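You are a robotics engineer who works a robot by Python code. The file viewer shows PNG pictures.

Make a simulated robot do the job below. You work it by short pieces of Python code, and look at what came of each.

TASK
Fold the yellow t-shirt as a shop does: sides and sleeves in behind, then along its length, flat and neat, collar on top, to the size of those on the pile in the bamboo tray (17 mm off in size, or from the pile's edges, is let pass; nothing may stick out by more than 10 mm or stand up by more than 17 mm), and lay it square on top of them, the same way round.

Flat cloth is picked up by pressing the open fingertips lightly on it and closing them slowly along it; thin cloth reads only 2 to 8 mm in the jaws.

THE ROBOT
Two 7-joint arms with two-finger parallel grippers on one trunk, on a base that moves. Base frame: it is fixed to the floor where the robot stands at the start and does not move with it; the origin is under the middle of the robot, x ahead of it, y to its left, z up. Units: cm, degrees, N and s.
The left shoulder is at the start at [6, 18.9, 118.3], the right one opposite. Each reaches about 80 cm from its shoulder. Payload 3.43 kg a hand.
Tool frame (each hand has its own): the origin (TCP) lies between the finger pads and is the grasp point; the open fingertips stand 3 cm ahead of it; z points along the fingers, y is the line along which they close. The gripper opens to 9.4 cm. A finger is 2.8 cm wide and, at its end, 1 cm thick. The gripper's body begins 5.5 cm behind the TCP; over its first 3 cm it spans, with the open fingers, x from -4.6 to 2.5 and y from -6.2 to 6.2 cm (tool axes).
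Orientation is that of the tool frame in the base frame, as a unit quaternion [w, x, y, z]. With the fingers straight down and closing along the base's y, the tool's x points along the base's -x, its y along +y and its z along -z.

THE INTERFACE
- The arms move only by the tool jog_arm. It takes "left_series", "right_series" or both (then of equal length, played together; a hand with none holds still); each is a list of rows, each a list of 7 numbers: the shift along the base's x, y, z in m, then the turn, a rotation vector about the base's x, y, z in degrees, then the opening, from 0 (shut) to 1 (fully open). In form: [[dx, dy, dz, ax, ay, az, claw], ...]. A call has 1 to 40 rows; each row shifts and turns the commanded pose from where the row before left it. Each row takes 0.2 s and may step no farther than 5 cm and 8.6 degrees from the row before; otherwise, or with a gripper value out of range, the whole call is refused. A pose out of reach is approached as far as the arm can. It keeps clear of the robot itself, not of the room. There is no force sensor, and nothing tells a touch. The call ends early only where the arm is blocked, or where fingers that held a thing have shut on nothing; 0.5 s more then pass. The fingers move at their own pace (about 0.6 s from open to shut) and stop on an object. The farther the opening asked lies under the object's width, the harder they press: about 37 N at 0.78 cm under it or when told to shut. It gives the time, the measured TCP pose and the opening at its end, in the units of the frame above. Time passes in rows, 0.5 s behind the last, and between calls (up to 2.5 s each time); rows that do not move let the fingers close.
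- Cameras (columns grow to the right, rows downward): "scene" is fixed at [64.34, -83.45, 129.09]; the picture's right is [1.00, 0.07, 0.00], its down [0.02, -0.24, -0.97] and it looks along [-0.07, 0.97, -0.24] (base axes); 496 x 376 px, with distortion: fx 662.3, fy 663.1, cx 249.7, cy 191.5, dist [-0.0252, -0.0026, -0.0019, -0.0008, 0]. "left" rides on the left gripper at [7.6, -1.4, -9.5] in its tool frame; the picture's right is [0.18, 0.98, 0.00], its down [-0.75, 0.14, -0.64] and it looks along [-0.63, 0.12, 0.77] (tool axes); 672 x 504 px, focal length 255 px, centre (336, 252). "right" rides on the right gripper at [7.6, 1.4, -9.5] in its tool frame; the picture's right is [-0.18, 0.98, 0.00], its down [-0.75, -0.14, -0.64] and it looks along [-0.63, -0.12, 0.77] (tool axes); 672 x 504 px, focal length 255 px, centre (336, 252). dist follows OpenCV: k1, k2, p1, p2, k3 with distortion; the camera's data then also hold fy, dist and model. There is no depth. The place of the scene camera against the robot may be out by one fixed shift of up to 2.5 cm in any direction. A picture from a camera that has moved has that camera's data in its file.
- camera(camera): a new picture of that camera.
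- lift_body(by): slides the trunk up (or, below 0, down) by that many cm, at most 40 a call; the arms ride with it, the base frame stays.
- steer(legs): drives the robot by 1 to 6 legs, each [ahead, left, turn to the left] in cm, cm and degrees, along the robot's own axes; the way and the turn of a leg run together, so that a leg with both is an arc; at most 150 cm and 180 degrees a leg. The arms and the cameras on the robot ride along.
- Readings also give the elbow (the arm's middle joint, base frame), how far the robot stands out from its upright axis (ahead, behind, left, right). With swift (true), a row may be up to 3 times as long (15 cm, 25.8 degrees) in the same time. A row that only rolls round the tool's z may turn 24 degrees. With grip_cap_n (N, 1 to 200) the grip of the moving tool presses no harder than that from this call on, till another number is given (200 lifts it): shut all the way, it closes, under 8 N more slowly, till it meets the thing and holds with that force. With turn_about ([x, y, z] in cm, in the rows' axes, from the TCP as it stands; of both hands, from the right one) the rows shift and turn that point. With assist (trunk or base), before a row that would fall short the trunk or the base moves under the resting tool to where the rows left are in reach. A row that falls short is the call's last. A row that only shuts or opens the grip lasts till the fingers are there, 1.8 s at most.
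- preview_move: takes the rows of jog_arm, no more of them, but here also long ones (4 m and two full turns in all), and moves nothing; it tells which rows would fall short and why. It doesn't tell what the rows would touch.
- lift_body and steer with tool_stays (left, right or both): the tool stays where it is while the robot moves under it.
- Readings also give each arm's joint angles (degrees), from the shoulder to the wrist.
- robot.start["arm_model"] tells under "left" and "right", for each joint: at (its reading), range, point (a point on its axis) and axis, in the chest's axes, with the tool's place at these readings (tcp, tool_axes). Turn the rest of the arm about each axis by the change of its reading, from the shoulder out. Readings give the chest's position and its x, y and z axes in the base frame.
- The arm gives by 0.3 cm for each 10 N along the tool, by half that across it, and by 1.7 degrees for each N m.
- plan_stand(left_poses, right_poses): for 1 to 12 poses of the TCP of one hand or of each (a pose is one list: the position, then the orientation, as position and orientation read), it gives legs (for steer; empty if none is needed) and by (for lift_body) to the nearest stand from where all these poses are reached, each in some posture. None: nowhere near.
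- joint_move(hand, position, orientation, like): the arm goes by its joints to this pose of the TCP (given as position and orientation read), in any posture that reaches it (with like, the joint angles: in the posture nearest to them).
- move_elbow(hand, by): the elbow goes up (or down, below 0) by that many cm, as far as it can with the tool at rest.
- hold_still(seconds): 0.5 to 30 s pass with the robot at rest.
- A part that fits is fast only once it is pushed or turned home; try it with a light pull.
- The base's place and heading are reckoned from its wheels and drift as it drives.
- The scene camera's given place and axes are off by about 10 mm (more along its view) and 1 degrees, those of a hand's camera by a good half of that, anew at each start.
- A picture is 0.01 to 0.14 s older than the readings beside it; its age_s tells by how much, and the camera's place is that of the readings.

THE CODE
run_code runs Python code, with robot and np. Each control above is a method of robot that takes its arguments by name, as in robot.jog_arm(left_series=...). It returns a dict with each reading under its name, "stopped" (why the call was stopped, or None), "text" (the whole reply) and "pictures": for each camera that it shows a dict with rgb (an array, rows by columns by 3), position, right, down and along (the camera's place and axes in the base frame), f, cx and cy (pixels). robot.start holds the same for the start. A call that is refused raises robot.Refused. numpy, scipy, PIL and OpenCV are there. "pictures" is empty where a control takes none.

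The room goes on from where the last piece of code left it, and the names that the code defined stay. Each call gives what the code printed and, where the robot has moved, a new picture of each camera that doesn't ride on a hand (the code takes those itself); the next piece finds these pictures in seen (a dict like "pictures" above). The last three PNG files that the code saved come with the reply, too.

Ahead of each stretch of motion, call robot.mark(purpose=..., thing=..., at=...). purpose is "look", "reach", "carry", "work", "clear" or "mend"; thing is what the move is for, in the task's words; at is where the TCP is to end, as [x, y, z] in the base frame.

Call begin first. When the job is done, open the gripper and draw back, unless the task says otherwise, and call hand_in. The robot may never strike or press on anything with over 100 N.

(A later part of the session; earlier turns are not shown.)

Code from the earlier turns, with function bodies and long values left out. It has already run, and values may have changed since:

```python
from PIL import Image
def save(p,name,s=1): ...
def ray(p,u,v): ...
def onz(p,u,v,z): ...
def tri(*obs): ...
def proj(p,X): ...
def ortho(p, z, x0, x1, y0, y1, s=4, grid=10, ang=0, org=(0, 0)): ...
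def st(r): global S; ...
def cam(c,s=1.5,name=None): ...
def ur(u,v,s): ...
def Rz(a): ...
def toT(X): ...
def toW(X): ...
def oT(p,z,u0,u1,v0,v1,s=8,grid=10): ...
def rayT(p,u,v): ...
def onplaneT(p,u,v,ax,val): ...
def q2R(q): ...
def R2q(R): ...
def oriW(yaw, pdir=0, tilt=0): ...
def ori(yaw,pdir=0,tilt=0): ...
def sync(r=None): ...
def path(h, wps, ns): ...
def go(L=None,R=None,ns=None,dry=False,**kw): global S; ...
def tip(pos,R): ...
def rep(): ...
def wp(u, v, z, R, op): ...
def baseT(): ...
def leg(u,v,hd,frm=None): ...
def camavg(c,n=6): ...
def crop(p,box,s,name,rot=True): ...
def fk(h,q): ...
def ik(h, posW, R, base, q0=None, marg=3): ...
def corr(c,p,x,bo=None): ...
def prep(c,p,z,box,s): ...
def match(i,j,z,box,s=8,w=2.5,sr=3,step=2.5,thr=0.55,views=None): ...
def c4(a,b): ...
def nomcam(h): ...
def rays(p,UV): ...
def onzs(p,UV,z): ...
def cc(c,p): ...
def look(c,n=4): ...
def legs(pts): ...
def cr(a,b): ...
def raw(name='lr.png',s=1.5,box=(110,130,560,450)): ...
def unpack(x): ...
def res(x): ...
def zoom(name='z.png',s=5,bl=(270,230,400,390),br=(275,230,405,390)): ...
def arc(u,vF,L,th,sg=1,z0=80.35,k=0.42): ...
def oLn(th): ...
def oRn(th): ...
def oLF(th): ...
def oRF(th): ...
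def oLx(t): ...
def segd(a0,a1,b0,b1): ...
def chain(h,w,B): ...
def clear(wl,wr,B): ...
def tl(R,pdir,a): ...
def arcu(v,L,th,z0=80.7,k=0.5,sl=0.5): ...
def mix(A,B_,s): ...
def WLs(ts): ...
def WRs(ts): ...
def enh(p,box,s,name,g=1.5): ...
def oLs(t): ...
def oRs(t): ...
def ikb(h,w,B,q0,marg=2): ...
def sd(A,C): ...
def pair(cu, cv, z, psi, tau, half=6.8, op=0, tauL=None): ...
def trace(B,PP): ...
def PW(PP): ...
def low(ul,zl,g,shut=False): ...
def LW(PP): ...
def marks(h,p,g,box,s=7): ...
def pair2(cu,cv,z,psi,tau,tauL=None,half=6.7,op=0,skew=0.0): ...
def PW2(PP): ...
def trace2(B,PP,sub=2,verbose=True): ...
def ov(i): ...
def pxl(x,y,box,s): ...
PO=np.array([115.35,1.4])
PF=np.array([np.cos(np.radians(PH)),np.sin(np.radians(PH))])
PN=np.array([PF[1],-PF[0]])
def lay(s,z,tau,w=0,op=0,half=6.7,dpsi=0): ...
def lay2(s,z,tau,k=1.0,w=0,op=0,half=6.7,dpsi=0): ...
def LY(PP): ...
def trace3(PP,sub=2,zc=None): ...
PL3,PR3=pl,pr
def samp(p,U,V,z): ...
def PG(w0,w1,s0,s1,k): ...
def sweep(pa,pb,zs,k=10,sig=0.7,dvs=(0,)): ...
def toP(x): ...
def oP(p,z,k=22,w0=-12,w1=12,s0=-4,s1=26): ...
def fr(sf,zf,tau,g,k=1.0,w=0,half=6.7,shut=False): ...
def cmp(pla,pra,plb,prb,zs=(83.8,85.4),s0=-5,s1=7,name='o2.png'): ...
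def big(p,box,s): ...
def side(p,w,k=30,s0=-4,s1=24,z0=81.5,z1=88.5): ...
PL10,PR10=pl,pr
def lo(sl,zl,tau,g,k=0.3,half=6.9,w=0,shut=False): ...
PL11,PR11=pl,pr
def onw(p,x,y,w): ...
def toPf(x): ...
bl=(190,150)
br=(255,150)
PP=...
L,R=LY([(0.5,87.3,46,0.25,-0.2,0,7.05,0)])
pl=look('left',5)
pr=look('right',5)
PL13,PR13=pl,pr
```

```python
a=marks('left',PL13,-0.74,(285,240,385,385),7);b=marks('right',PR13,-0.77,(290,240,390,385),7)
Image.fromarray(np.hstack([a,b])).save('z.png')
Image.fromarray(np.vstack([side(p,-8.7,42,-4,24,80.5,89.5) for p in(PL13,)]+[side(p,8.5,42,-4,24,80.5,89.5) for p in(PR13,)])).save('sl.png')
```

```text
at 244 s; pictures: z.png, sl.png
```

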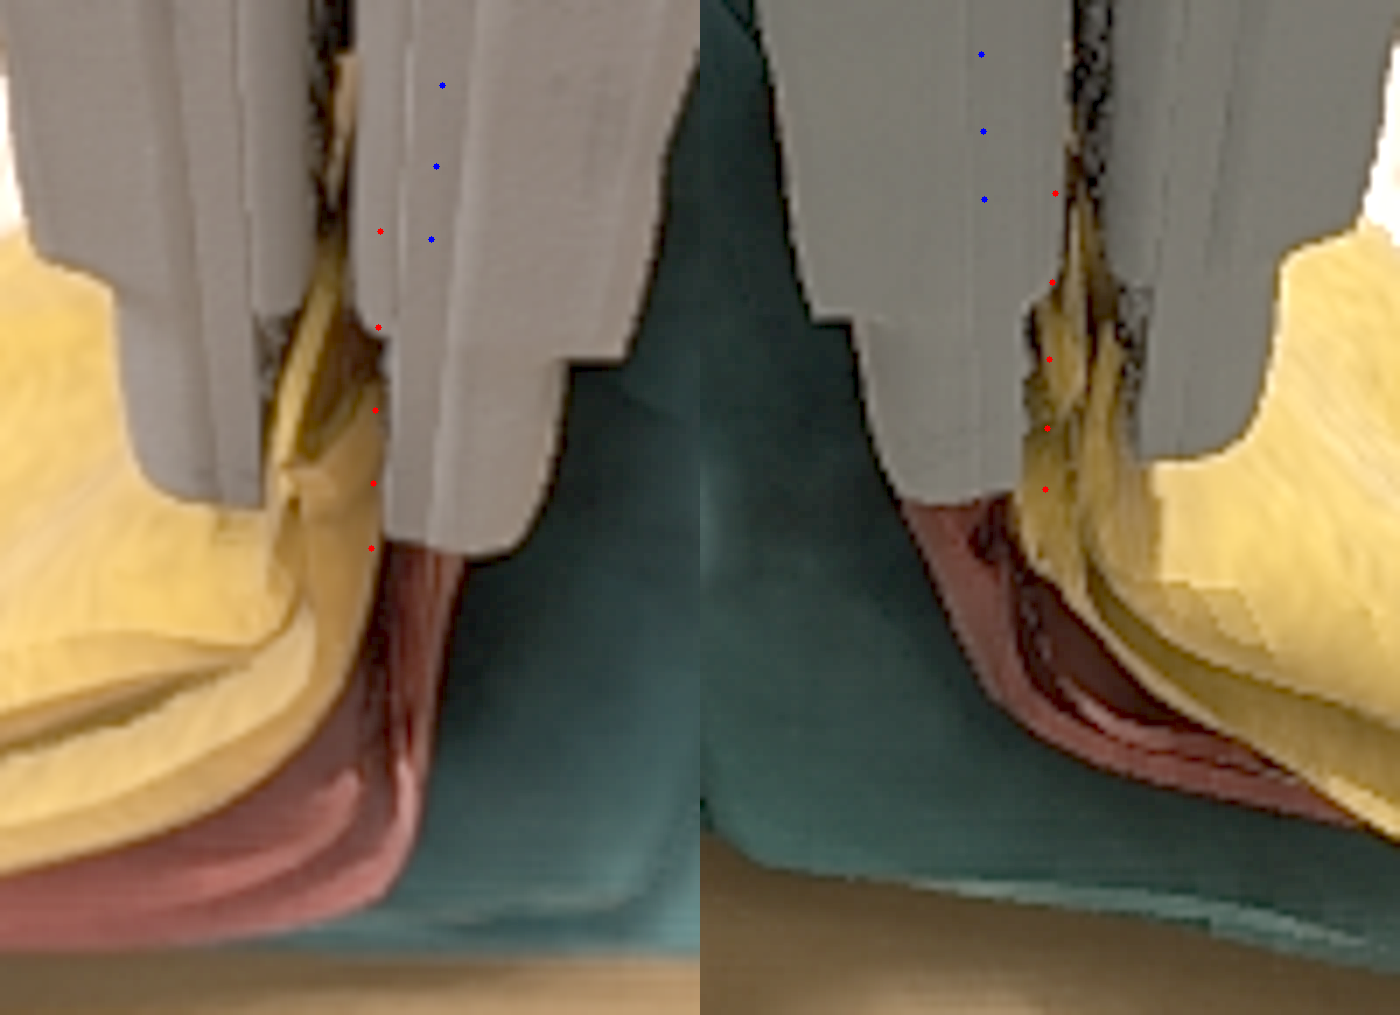

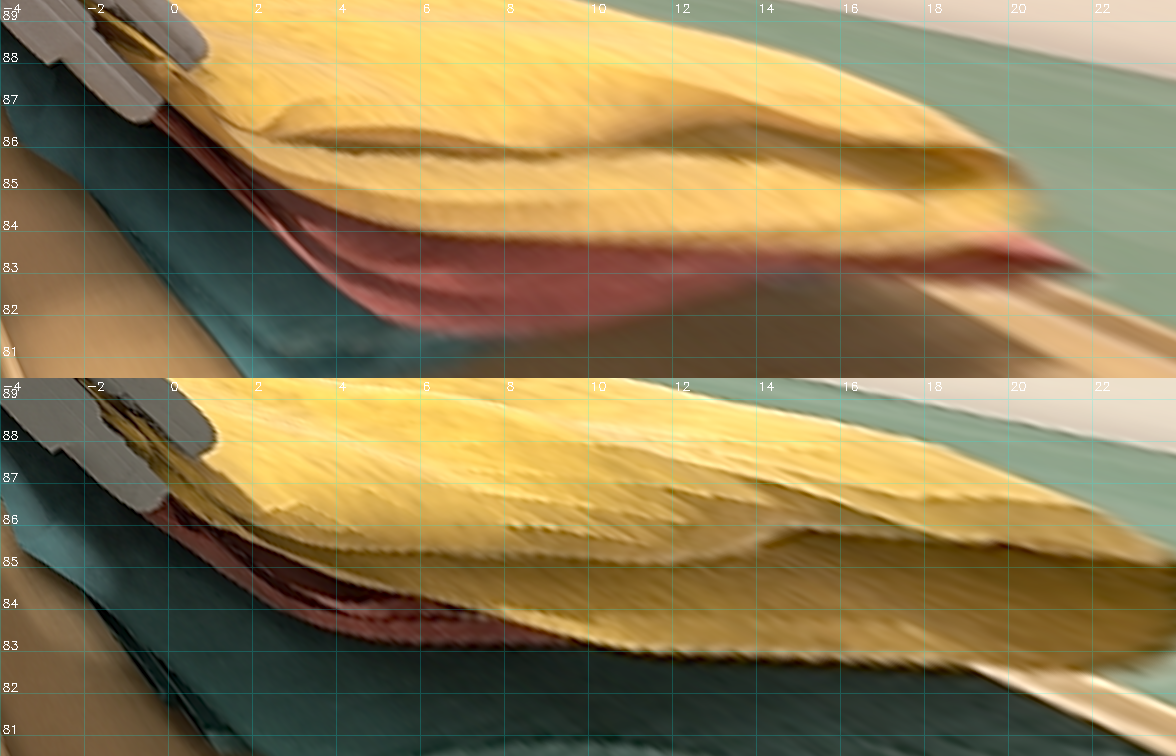

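```python
robot.mark(purpose='mend',thing='red t-shirt caught at the fingertips',at=[float(x) for x in lay2(*lo(0.2,87.0,46,1.9,0.25,7.5,-0.2))[0][0]])
PP=[lo(0.25,87.05,46,1.9,0.25,7.05,-0.2),lo(0.25,87.05,46,1.9,0.25,7.05,-0.2),lo(0.1,87.1,46,1.9,0.25,7.5,-0.2)]
L,R=LY(PP)
r=go(L,R,ns=[2,2,3])
pl=look('left',5);pr=look('right',5)
PL14,PR14=pl,pr
Image.fromarray(np.hstack([big(pl,(200,170,450,450),2.8),big(pr,(225,170,475,450),2.8)])).save('z.png')
a=marks('left',pl,-1.9,(285,240,385,385),7);b=marks('right',pr,-1.9,(290,240,390,385),7)
Image.fromarray(np.hstack([a,b])).save('z2.png')
```

```text
left tipT [107.8    1.93  87.68] err [ 0.1   0.29 -0.11] [-0.1  0.1 -0.1] w 1.94 J [-19.0, 52.8, 55.9, 78.0, 15.4, -52.7, -85.2] elb [108. -15. 131.]
right tipT [122.71   2.8   87.58] err [ 0.06  0.24 -0.19] [-0.3  0.1  0. ] w 1.87 J [-24.6, 67.9, 27.2, 96.1, 16.1, -56.6, -82.5] elb [124. -12. 131.]
at 247 s; pictures: scene, z.png, z2.png
```

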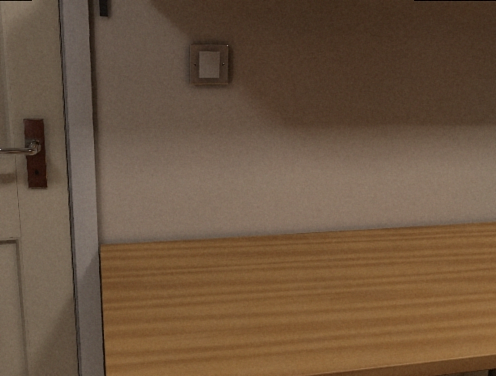

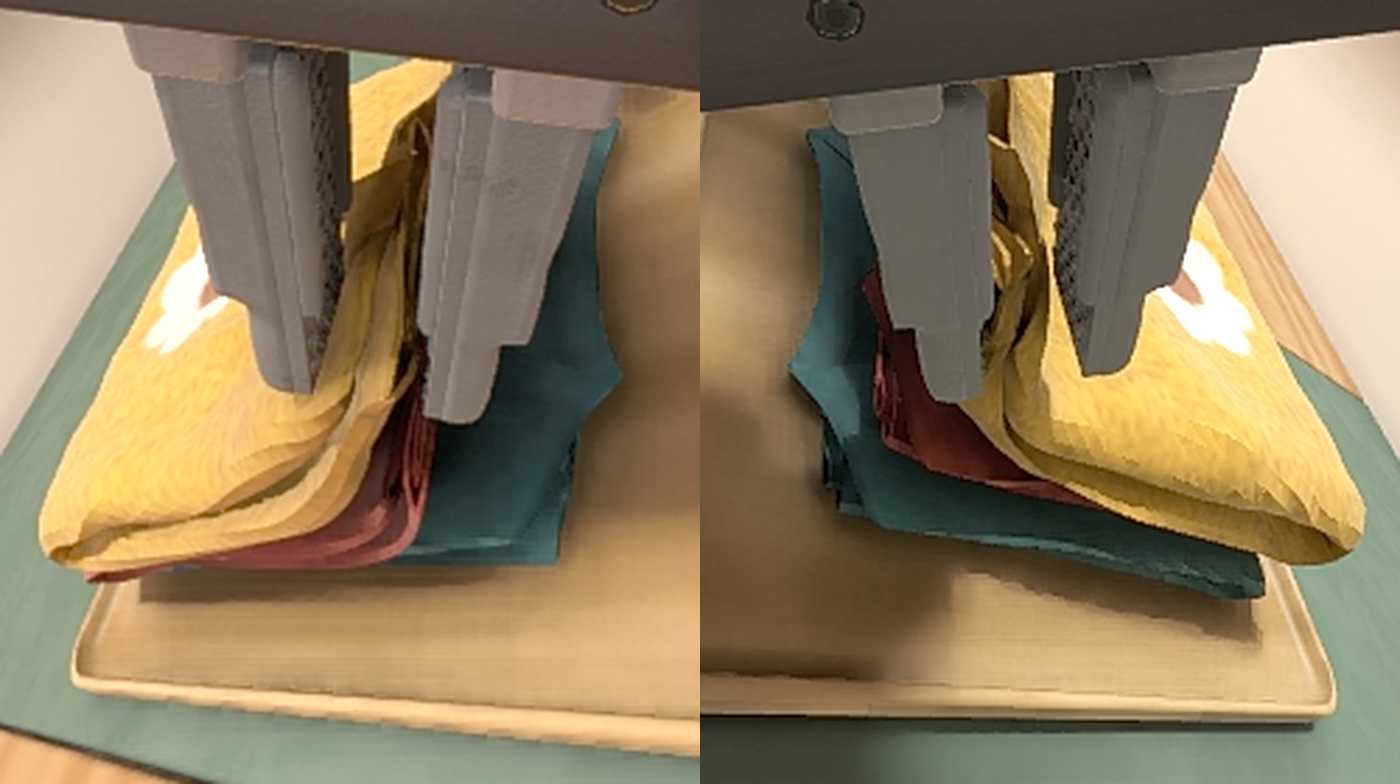

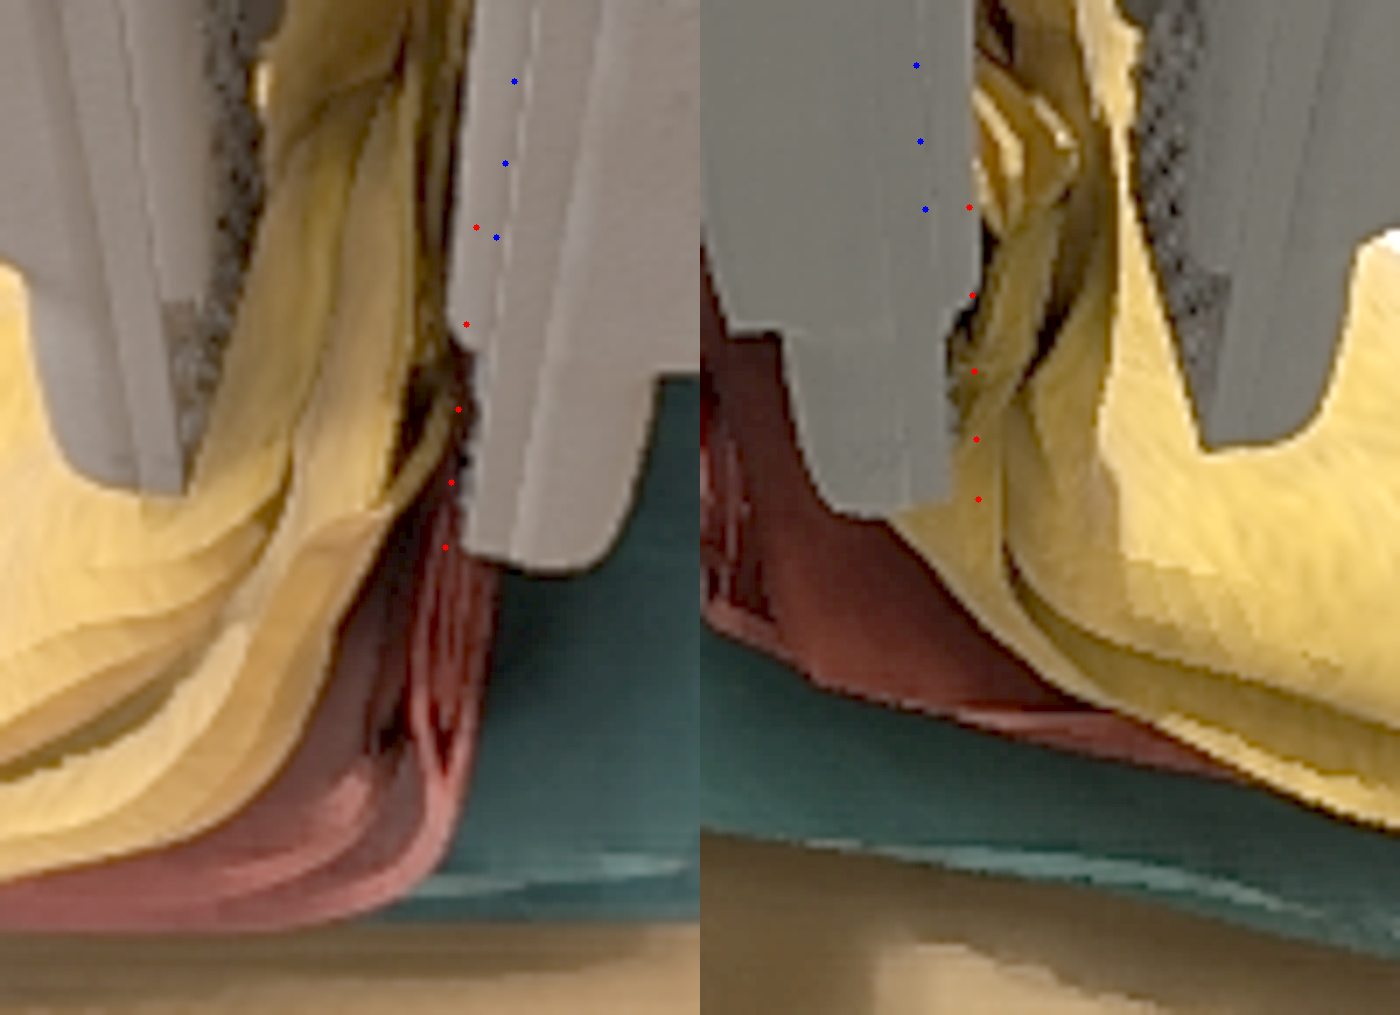

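```python
def LR(PLs,PRs): return [lay2(*p)[0] for p in PLs],[lay2(*p)[1] for p in PRs]
a=lo(-0.35,87.45,46,1.9,0.25,7.4,-0.2);b=lo(0.1,87.1,46,0.7,0.25,7.5,-0.2,True)
L,R=LR([lo(0.1,87.1,46,1.9,0.25,7.5,-0.2),a,a],[b,b,b])
r=go(L,R,ns=[3,2,1])
pl=look('left',5);pr=look('right',5)
PL15,PR15=pl,pr
Image.fromarray(np.hstack([big(pl,(200,170,450,450),2.8),big(pr,(225,170,475,450),2.8)])).save('z.png')
a=marks('left',pl,-1.9,(285,220,385,365),7);b=marks('right',pr,-.7,(290,220,390,365),7)
Image.fromarray(np.hstack([a,b])).save('z2.png')
```

```text
left tipT [107.87   1.49  88.05] err [ 0.05  0.28 -0.09] [-0.   0.2 -0.1] w 1.94 J [-19.5, 51.7, 56.5, 79.2, 15.7, -53.3, -84.9] elb [108. -16. 132.]
right tipT [122.74   2.33  87.17] err [ 0.07  0.19 -0.16] [-0.4  0.  -0.2] w 0.48 J [-25.0, 68.5, 27.6, 95.9, 16.3, -57.2, -82.2] elb [124. -13. 131.]
at 249 s; pictures: scene, z.png, z2.png
```

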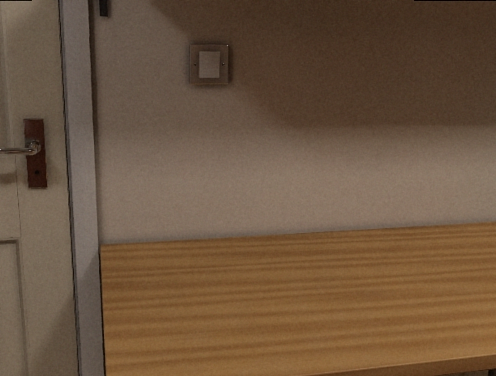

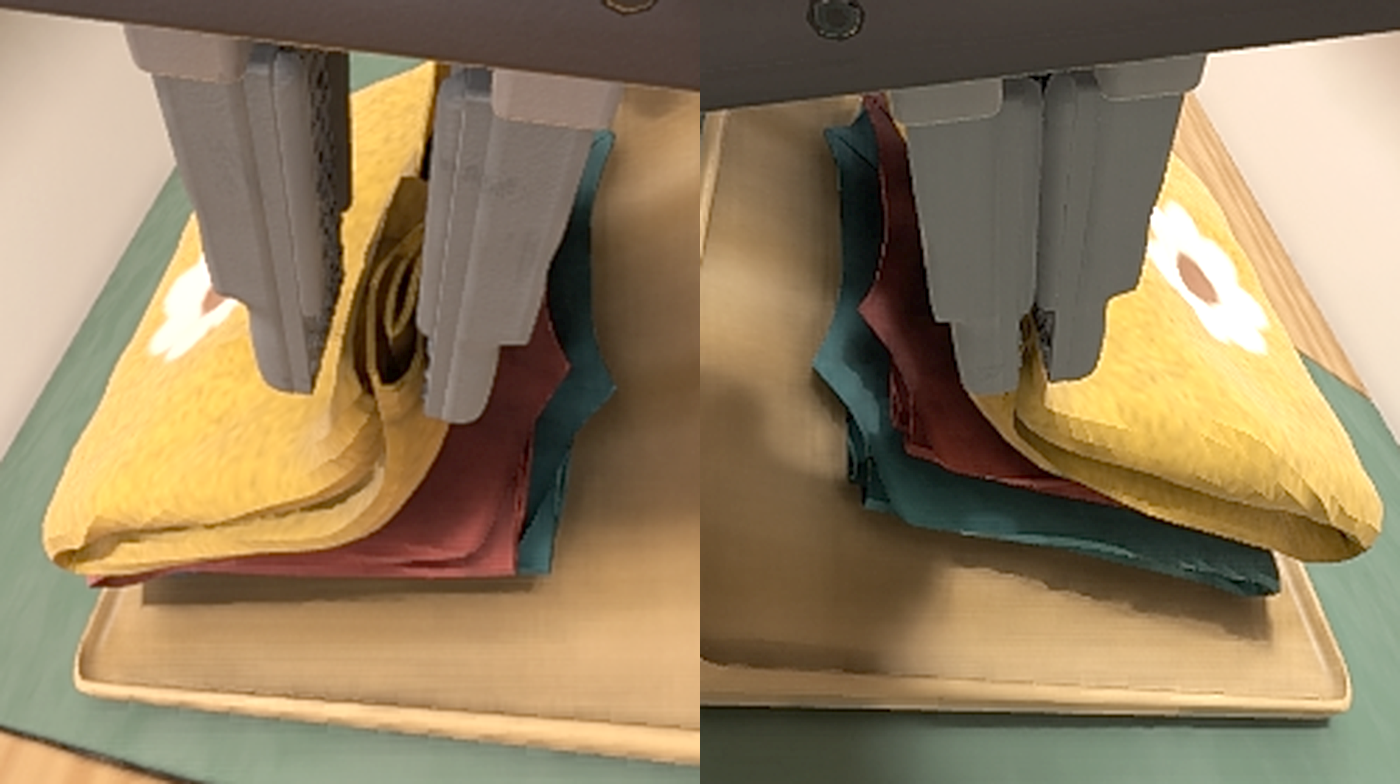

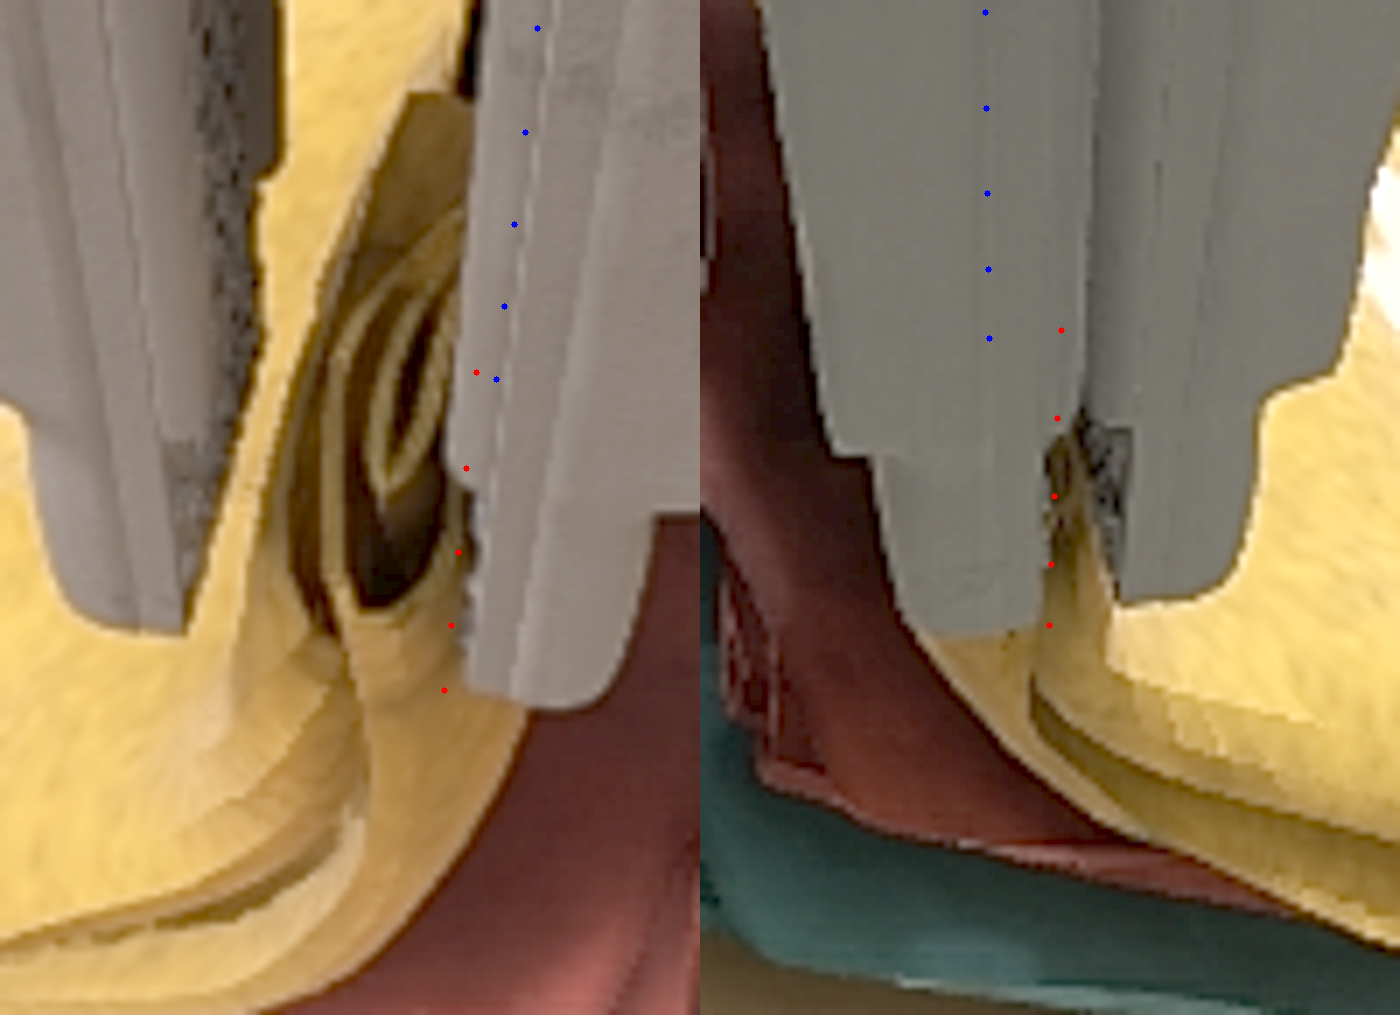

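```python
a=lo(-0.15,87.3,46,0.7,0.25,7.25,-0.2,True);b=lo(0.1,87.1,46,0.7,0.25,7.5,-0.2,True)
L,R=LR([a,a],[b,b])
r=go(L,R,ns=[3,2])
a2=marks('left',look('left',3),-.7,(285,220,385,365),7)
robot.mark(purpose='carry',thing='folded yellow t-shirt, square onto the pile',at=[float(x) for x in lay2(2.6,85.7,53,.3)[0][0]])
L,R=LR([(2.0,91.5,42,0.5,-0.2,0,7.25,0)],[(2.2,91.3,42,0.5,-0.2,0,7.5,0)])
r=go(L,R,ns=[6])
pl=look('left',5);pr=look('right',5)
PL16,PR16=pl,pr
Image.fromarray(np.hstack([big(pl,(200,170,450,450),2.8),big(pr,(225,170,475,450),2.8)])).save('z.png')
a=marks('left',pl,-.7,(285,250,385,395),7);b=marks('right',pr,-.7,(290,250,390,395),7)
Image.fromarray(np.hstack([a,b])).save('z2.png')
```

```text
left tipT [108.06   1.27  87.41] err [ 0.07  0.27 -0.14] [-0.1  0.1 -0.1] w 0.46 J [-20.0, 53.1, 56.5, 78.2, 16.1, -53.5, -84.7] elb [108. -16. 131.]
right tipT [122.73   2.33  87.18] err [ 0.06  0.19 -0.15] [-0.4  0.  -0.2] w 0.48 J [-25.0, 68.5, 27.6, 95.9, 16.3, -57.2, -82.2] elb [124. -13. 131.]
left tipT [107.93   3.18  91.41] err [ 0.06  0.26 -0.09] [ 0.   0.  -0.2] w 0.46 J [-16.1, 43.9, 53.7, 84.3, 10.2, -44.2, -84.4] elb [106. -15. 136.]
right tipT [122.68   4.25  91.16] err [ 0.1   0.27 -0.13] [-0.3 -0.1 -0.1] w 0.48 J [-20.9, 59.9, 25.2, 100.7, 10.2, -47.8, -82.4] elb [126. -12. 136.]
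at 252 s; pictures: scene, z.png, z2.png
```

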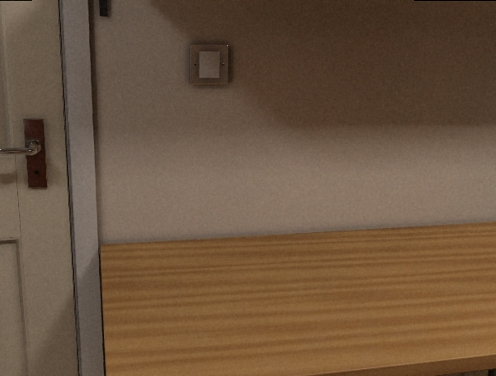

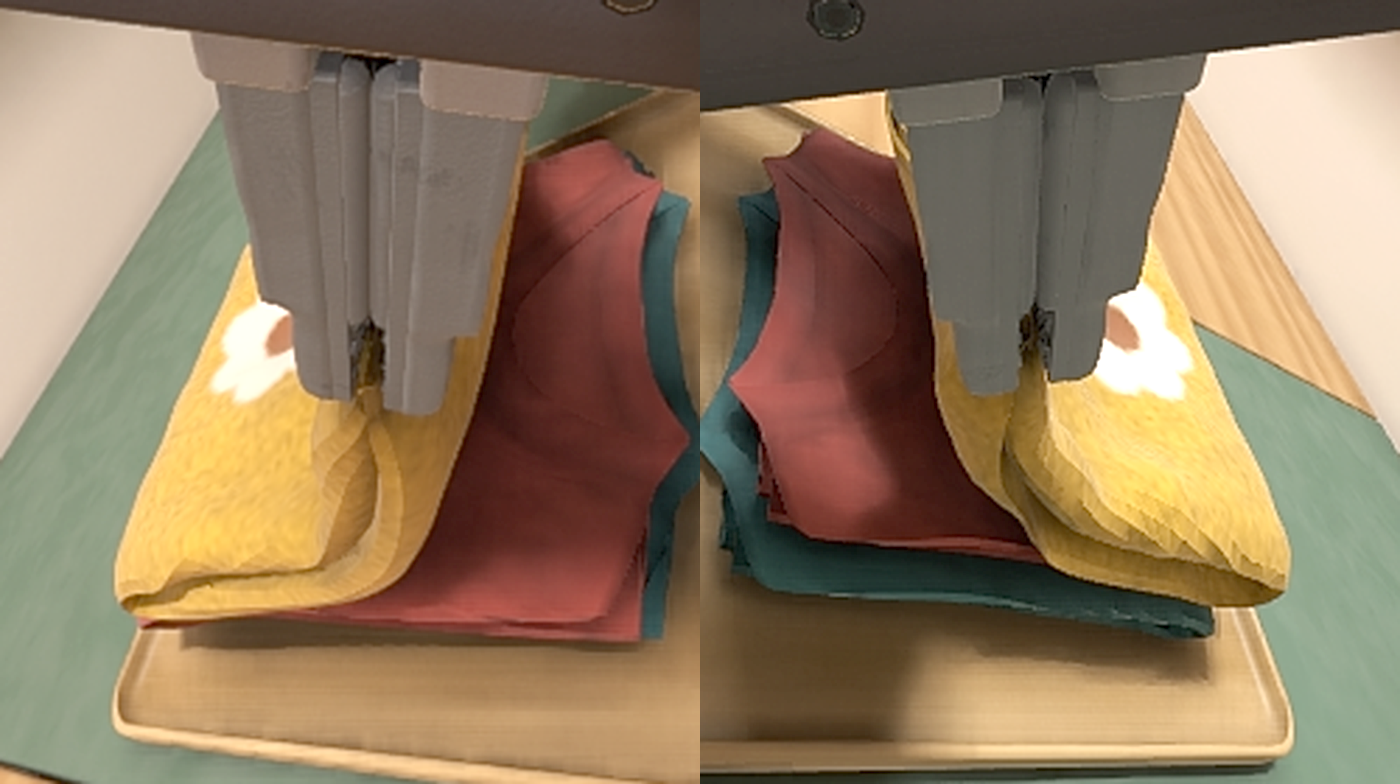

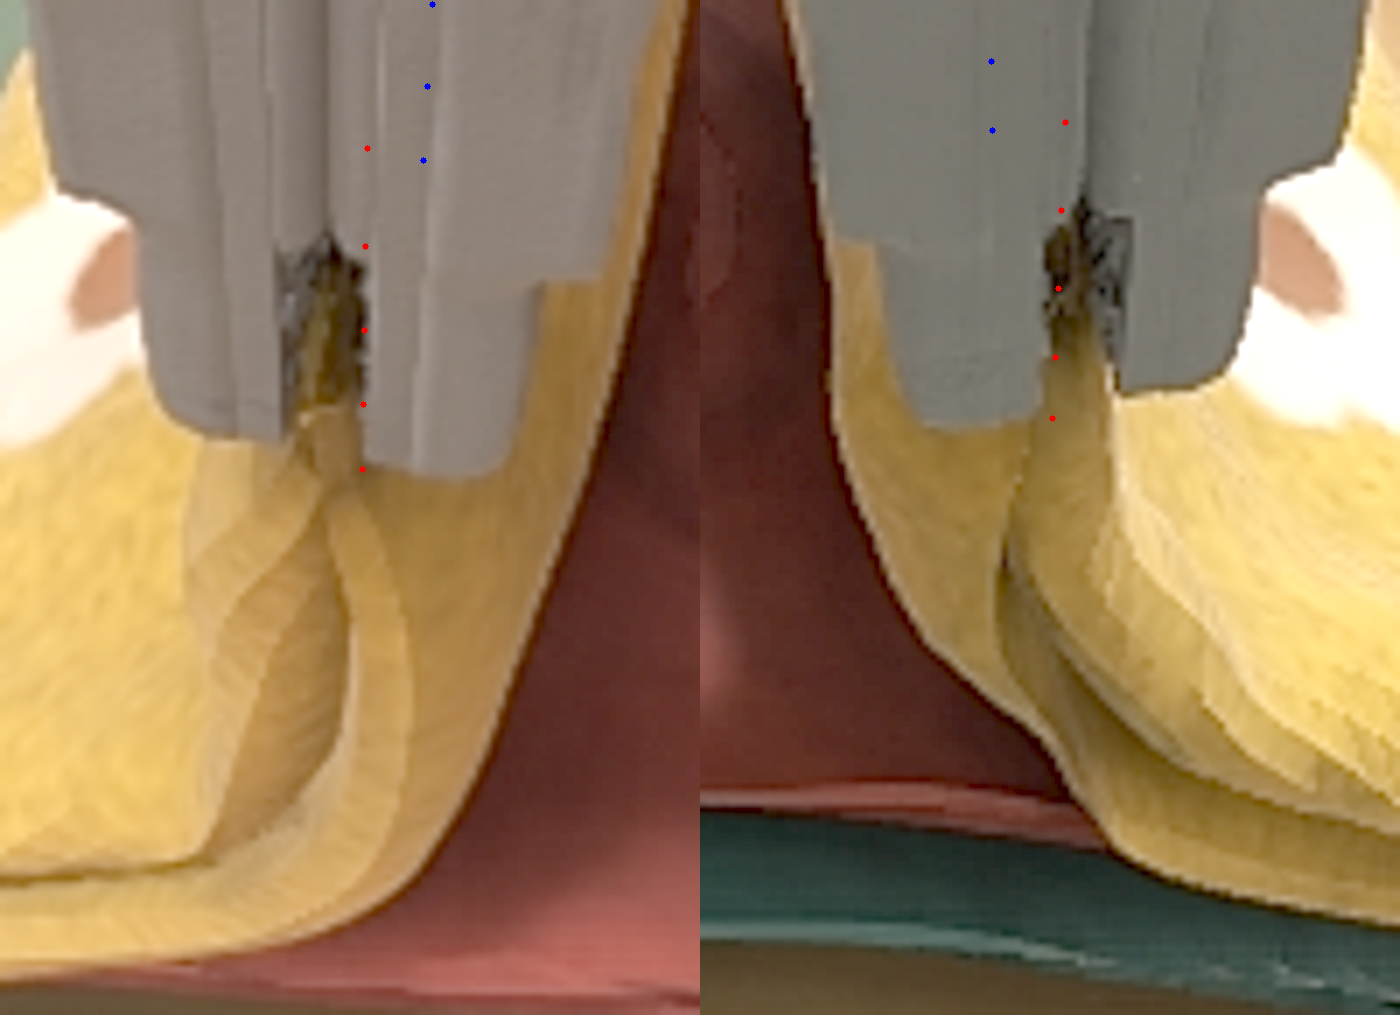

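```python
rows=[np.hstack([oP(p,z,26,-12,12,-5,9) for p in ps]) for z,ps in((82.7,(PL3,PR3)),(82.7,(PL16,PR16)))]
a=np.vstack(rows);a=(255*np.clip(a/170.,0,1)**0.7).astype(np.uint8);Image.fromarray(a).save('o.png')
rows=[np.hstack([oP(p,z,26,-12,12,10,28) for p in ps]) for z,ps in((84.3,(PL16,PR16)),)]
Image.fromarray(np.vstack(rows)).save('o2.png')
print(toP(PL16['position']),toP(PR16['position']),toP(PL3['position']),toP(PR3['position']))
```

```text
[-15.42  -6.42  99.06] [16.21 -7.01 99.02] [-15.27  -2.71  98.13] [16.2  -3.53 98.18]
at 252 s; pictures: o.png, o2.png
```

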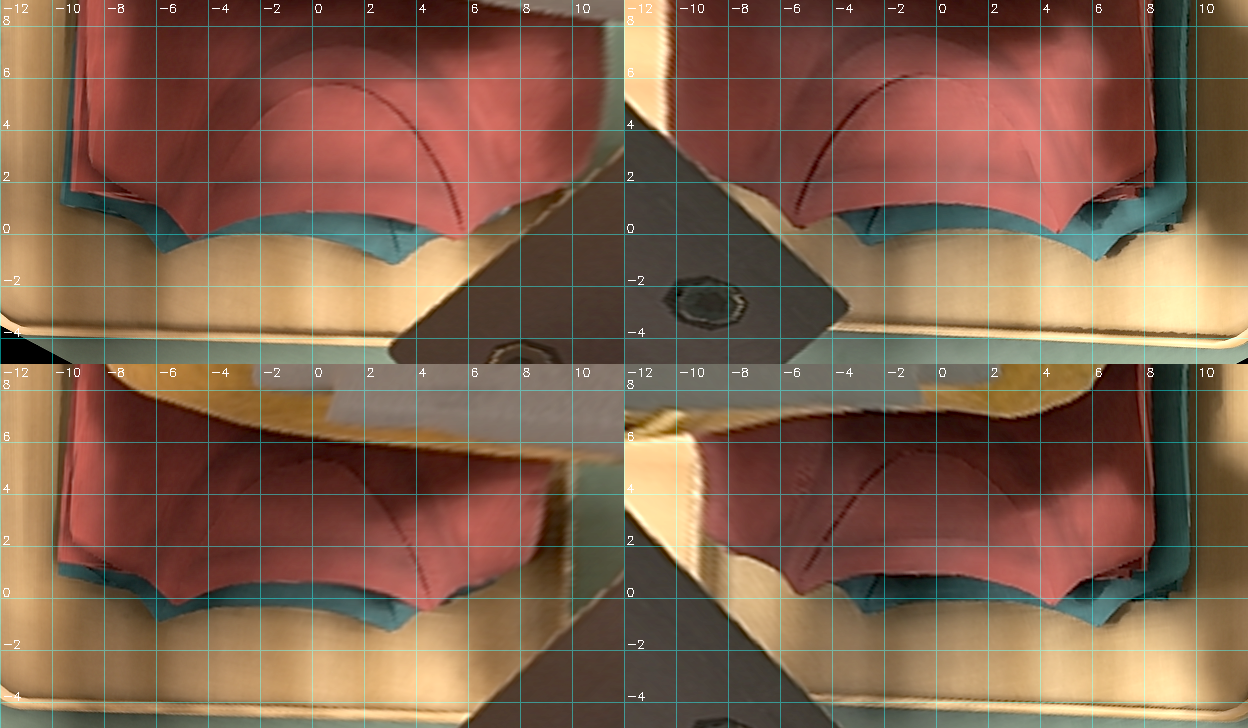

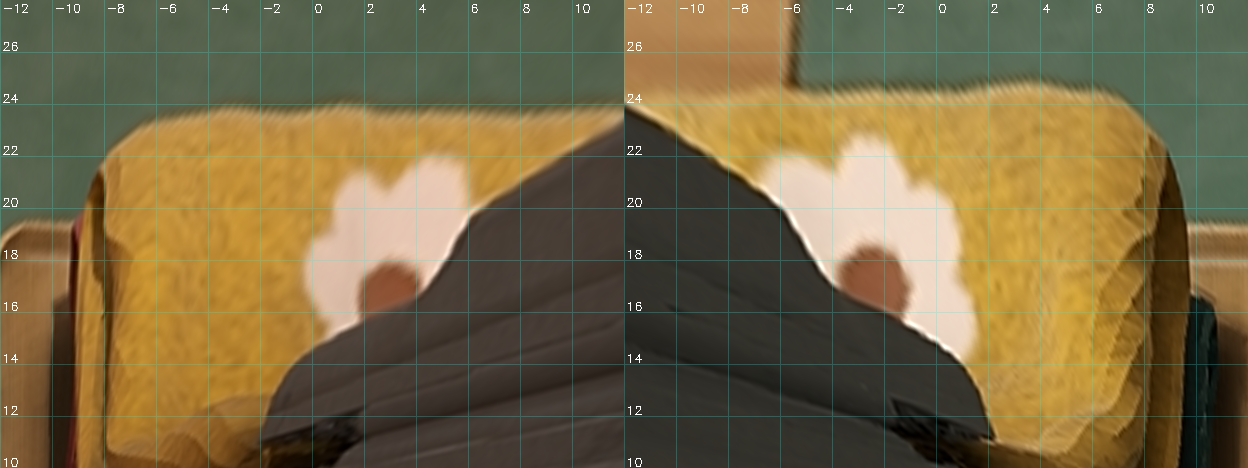

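```python
def LY2(PP,hl=7.25,hr=7.5,w=-0.2,ds=0.1):
    # (s,z,tau,k,dpsi[,open])
    Ls=[lay2(p[0]-ds,p[1]+0.1,p[2],p[3],w,p[5] if len(p)>5 else 0,hl,p[4])[0] for p in PP]
    Rs=[lay2(p[0]+ds,p[1]-0.1,p[2],p[3],w,p[5] if len(p)>5 else 0,hr,p[4])[1] for p in PP]
    return Ls,Rs
L,R=LY2([(7.5,96.3,34,1,0),(13.5,101.0,26,1,0),(18.5,104.3,22,1,-1),(21.0,105.3,20,1,-2)])
r=go(L,R,ns=[6,6,5,4])
pl=look('left',5);pr=look('right',5)
PL17,PR17=pl,pr
raw('lr.png',1.5,(110,160,560,500))
Image.fromarray(np.hstack([oP(pl,83.5,26,-12,12,-4,28),oP(pr,83.5,26,-12,12,-4,28)])).save('o.png')
print(toP(pl['position']),toP(pr['position']))
```

```text
left tipT [106.85  22.32 105.24] err [ 0.13  0.3  -0.17] [ 0.3 -0.1 -0.1] w 0.46 J [-8.2, 61.5, 12.3, 48.1, 0.0, 37.6, -82.8] elb [103. -11. 139.]
right tipT [121.48  22.87 105.06] err [ 0.06  0.24 -0.14] [ 0.1  0.2 -0. ] w 0.48 J [-12.6, 71.1, -5.1, 55.8, 0.2, 37.4, -77.8] elb [130. -10. 139.]
[-15.16  16.46 115.79] [ 15.83  14.89 115.84]
at 258 s; pictures: scene, lr.png, o.png
```

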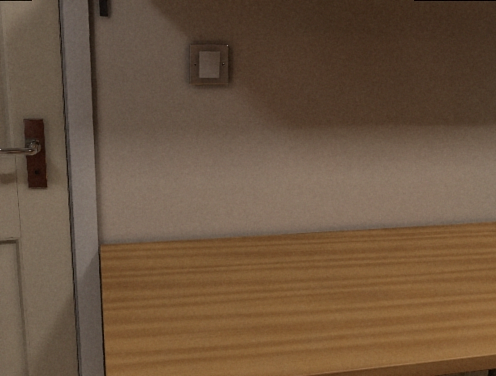

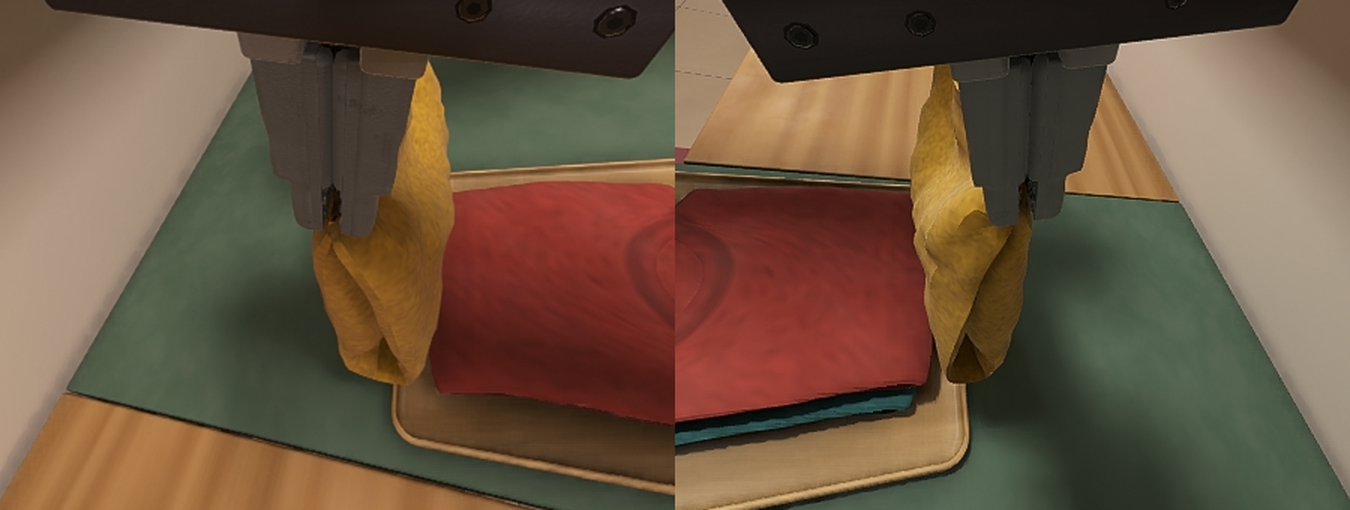

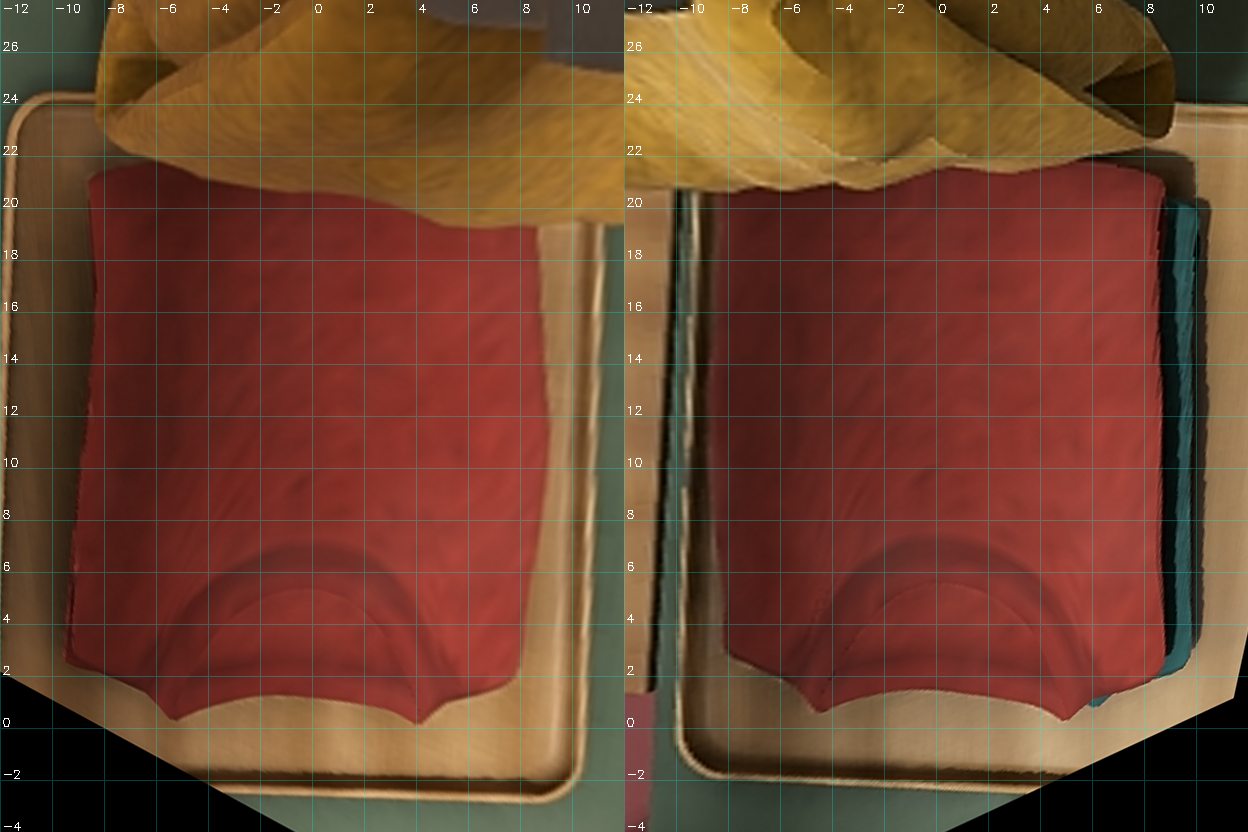

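```python
print(S['t']);rep()
L,R=LY2([(18.4,105.2,20,1,-2),(18.2,102.5,20,1,-2),(14.3,99.6,25,1,-1.3),(10.0,96.3,33,1,-0.6),(6.2,92.0,42,0.75,0)],w=-0.3)
r=go(L,R,ns=[6,5,5,5,5])
pl=look('left',5);pr=look('right',5)
PL18,PR18=pl,pr
raw('lr.png',1.5,(110,160,560,500))
Image.fromarray(np.hstack([oP(pl,84.3,26,-12,12,-4,28),oP(pr,84.3,26,-12,12,-4,28)])).save('o.png')
print(toP(pl['position']),toP(pr['position']))
```

```text
257.1
left tipT [106.85  22.32 105.24] err [ 0.13  0.3  -0.17] [ 0.3 -0.1 -0.1] w 0.46 J [-8.2, 61.5, 12.3, 48.1, 0.0, 37.6, -82.8] elb [103. -11. 139.]
right tipT [121.48  22.87 105.06] err [ 0.06  0.24 -0.14] [ 0.1  0.2 -0. ] w 0.48 J [-12.6, 71.1, -5.1, 55.8, 0.2, 37.4, -77.8] elb [130. -10. 139.]
left tipT [107.6    7.27  91.93] err [ 0.05  0.27 -0.17] [-0.  -0.1 -0.4] w 0.46 J [-12.3, 46.3, 49.3, 79.6, 4.3, -37.8, -83.4] elb [105. -14. 136.]
right tipT [122.22   8.29  91.76] err [-0.01  0.17 -0.14] [-0.  -0.1 -0.5] w 0.48 J [-17.9, 59.7, 25.0, 93.2, 6.2, -40.5, -82.3] elb [128. -11. 136.]
[-15.94  -2.1   99.41] [16.38 -2.76 99.39]
at 264 s; pictures: scene, lr.png, o.png
```

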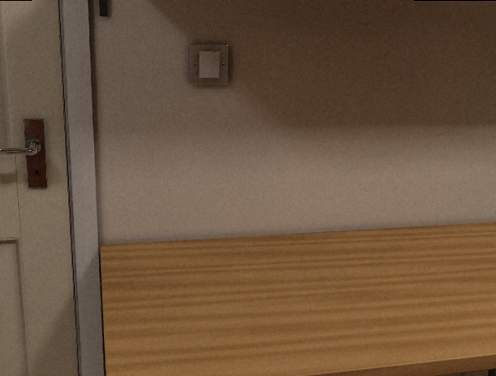

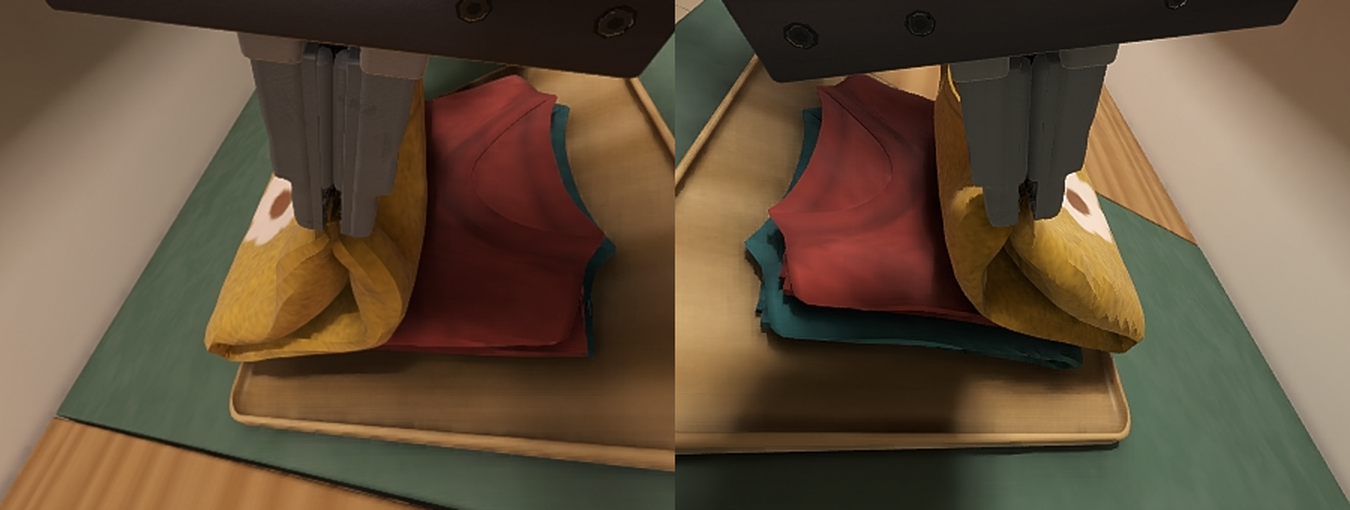

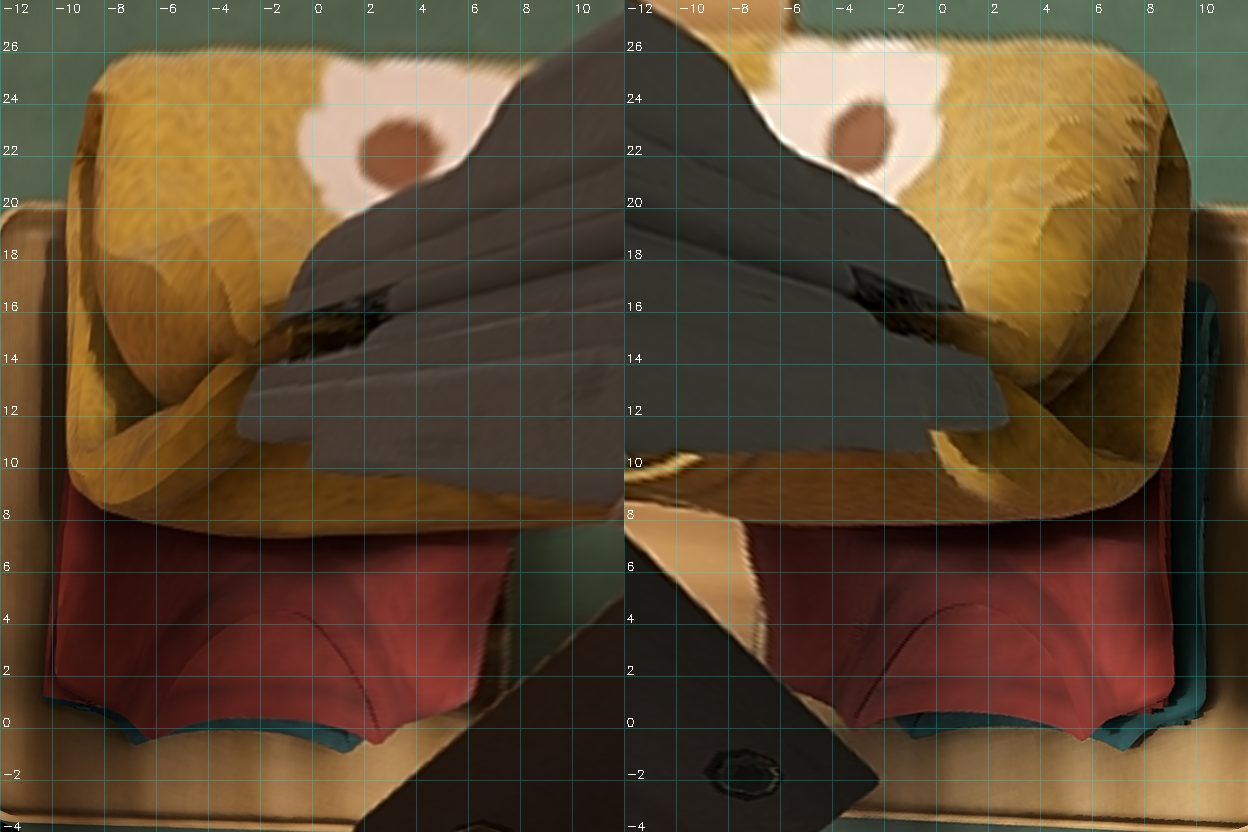

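```python
robot.mark(purpose='mend',thing='folded yellow t-shirt, square onto the pile',at=[float(x) for x in lay2(2.1,85.7,53,.3)[0][0]])
L,R=LY2([(10.5,98.0,32,1,-0.6),(15.5,102.6,24,1,-1.3),(18.8,105.0,20.5,1,-2),(20.0,104.9,20,1,-2)],w=-0.3)
r=go(L,R,ns=[6,6,5,4])
pl=look('left',5);pr=look('right',5)
PL19,PR19=pl,pr
raw('lr.png',1.5,(110,160,560,500))
Image.fromarray(np.hstack([oP(pl,84.3,26,-12,12,12,30),oP(pr,84.3,26,-12,12,12,30)])).save('o.png')
print(toP(pl['position']),toP(pr['position']))
```

```text
left tipT [106.75  21.33 104.86] err [ 0.06  0.31 -0.14] [ 0.  -0.1 -0.2] w 0.46 J [-8.2, 59.0, 14.0, 51.7, 0.2, 35.0, -83.1] elb [103. -11. 140.]
right tipT [121.39  21.82 104.69] err [ 0.01  0.2  -0.11] [-0.2  0.2 -0.4] w 0.48 J [-12.9, 67.7, -1.7, 58.6, 0.2, 34.6, -77.1] elb [130. -10. 139.]
[-15.31  15.5  115.47] [ 15.68  13.82 115.48]
at 269 s; pictures: scene, lr.png, o.png
```

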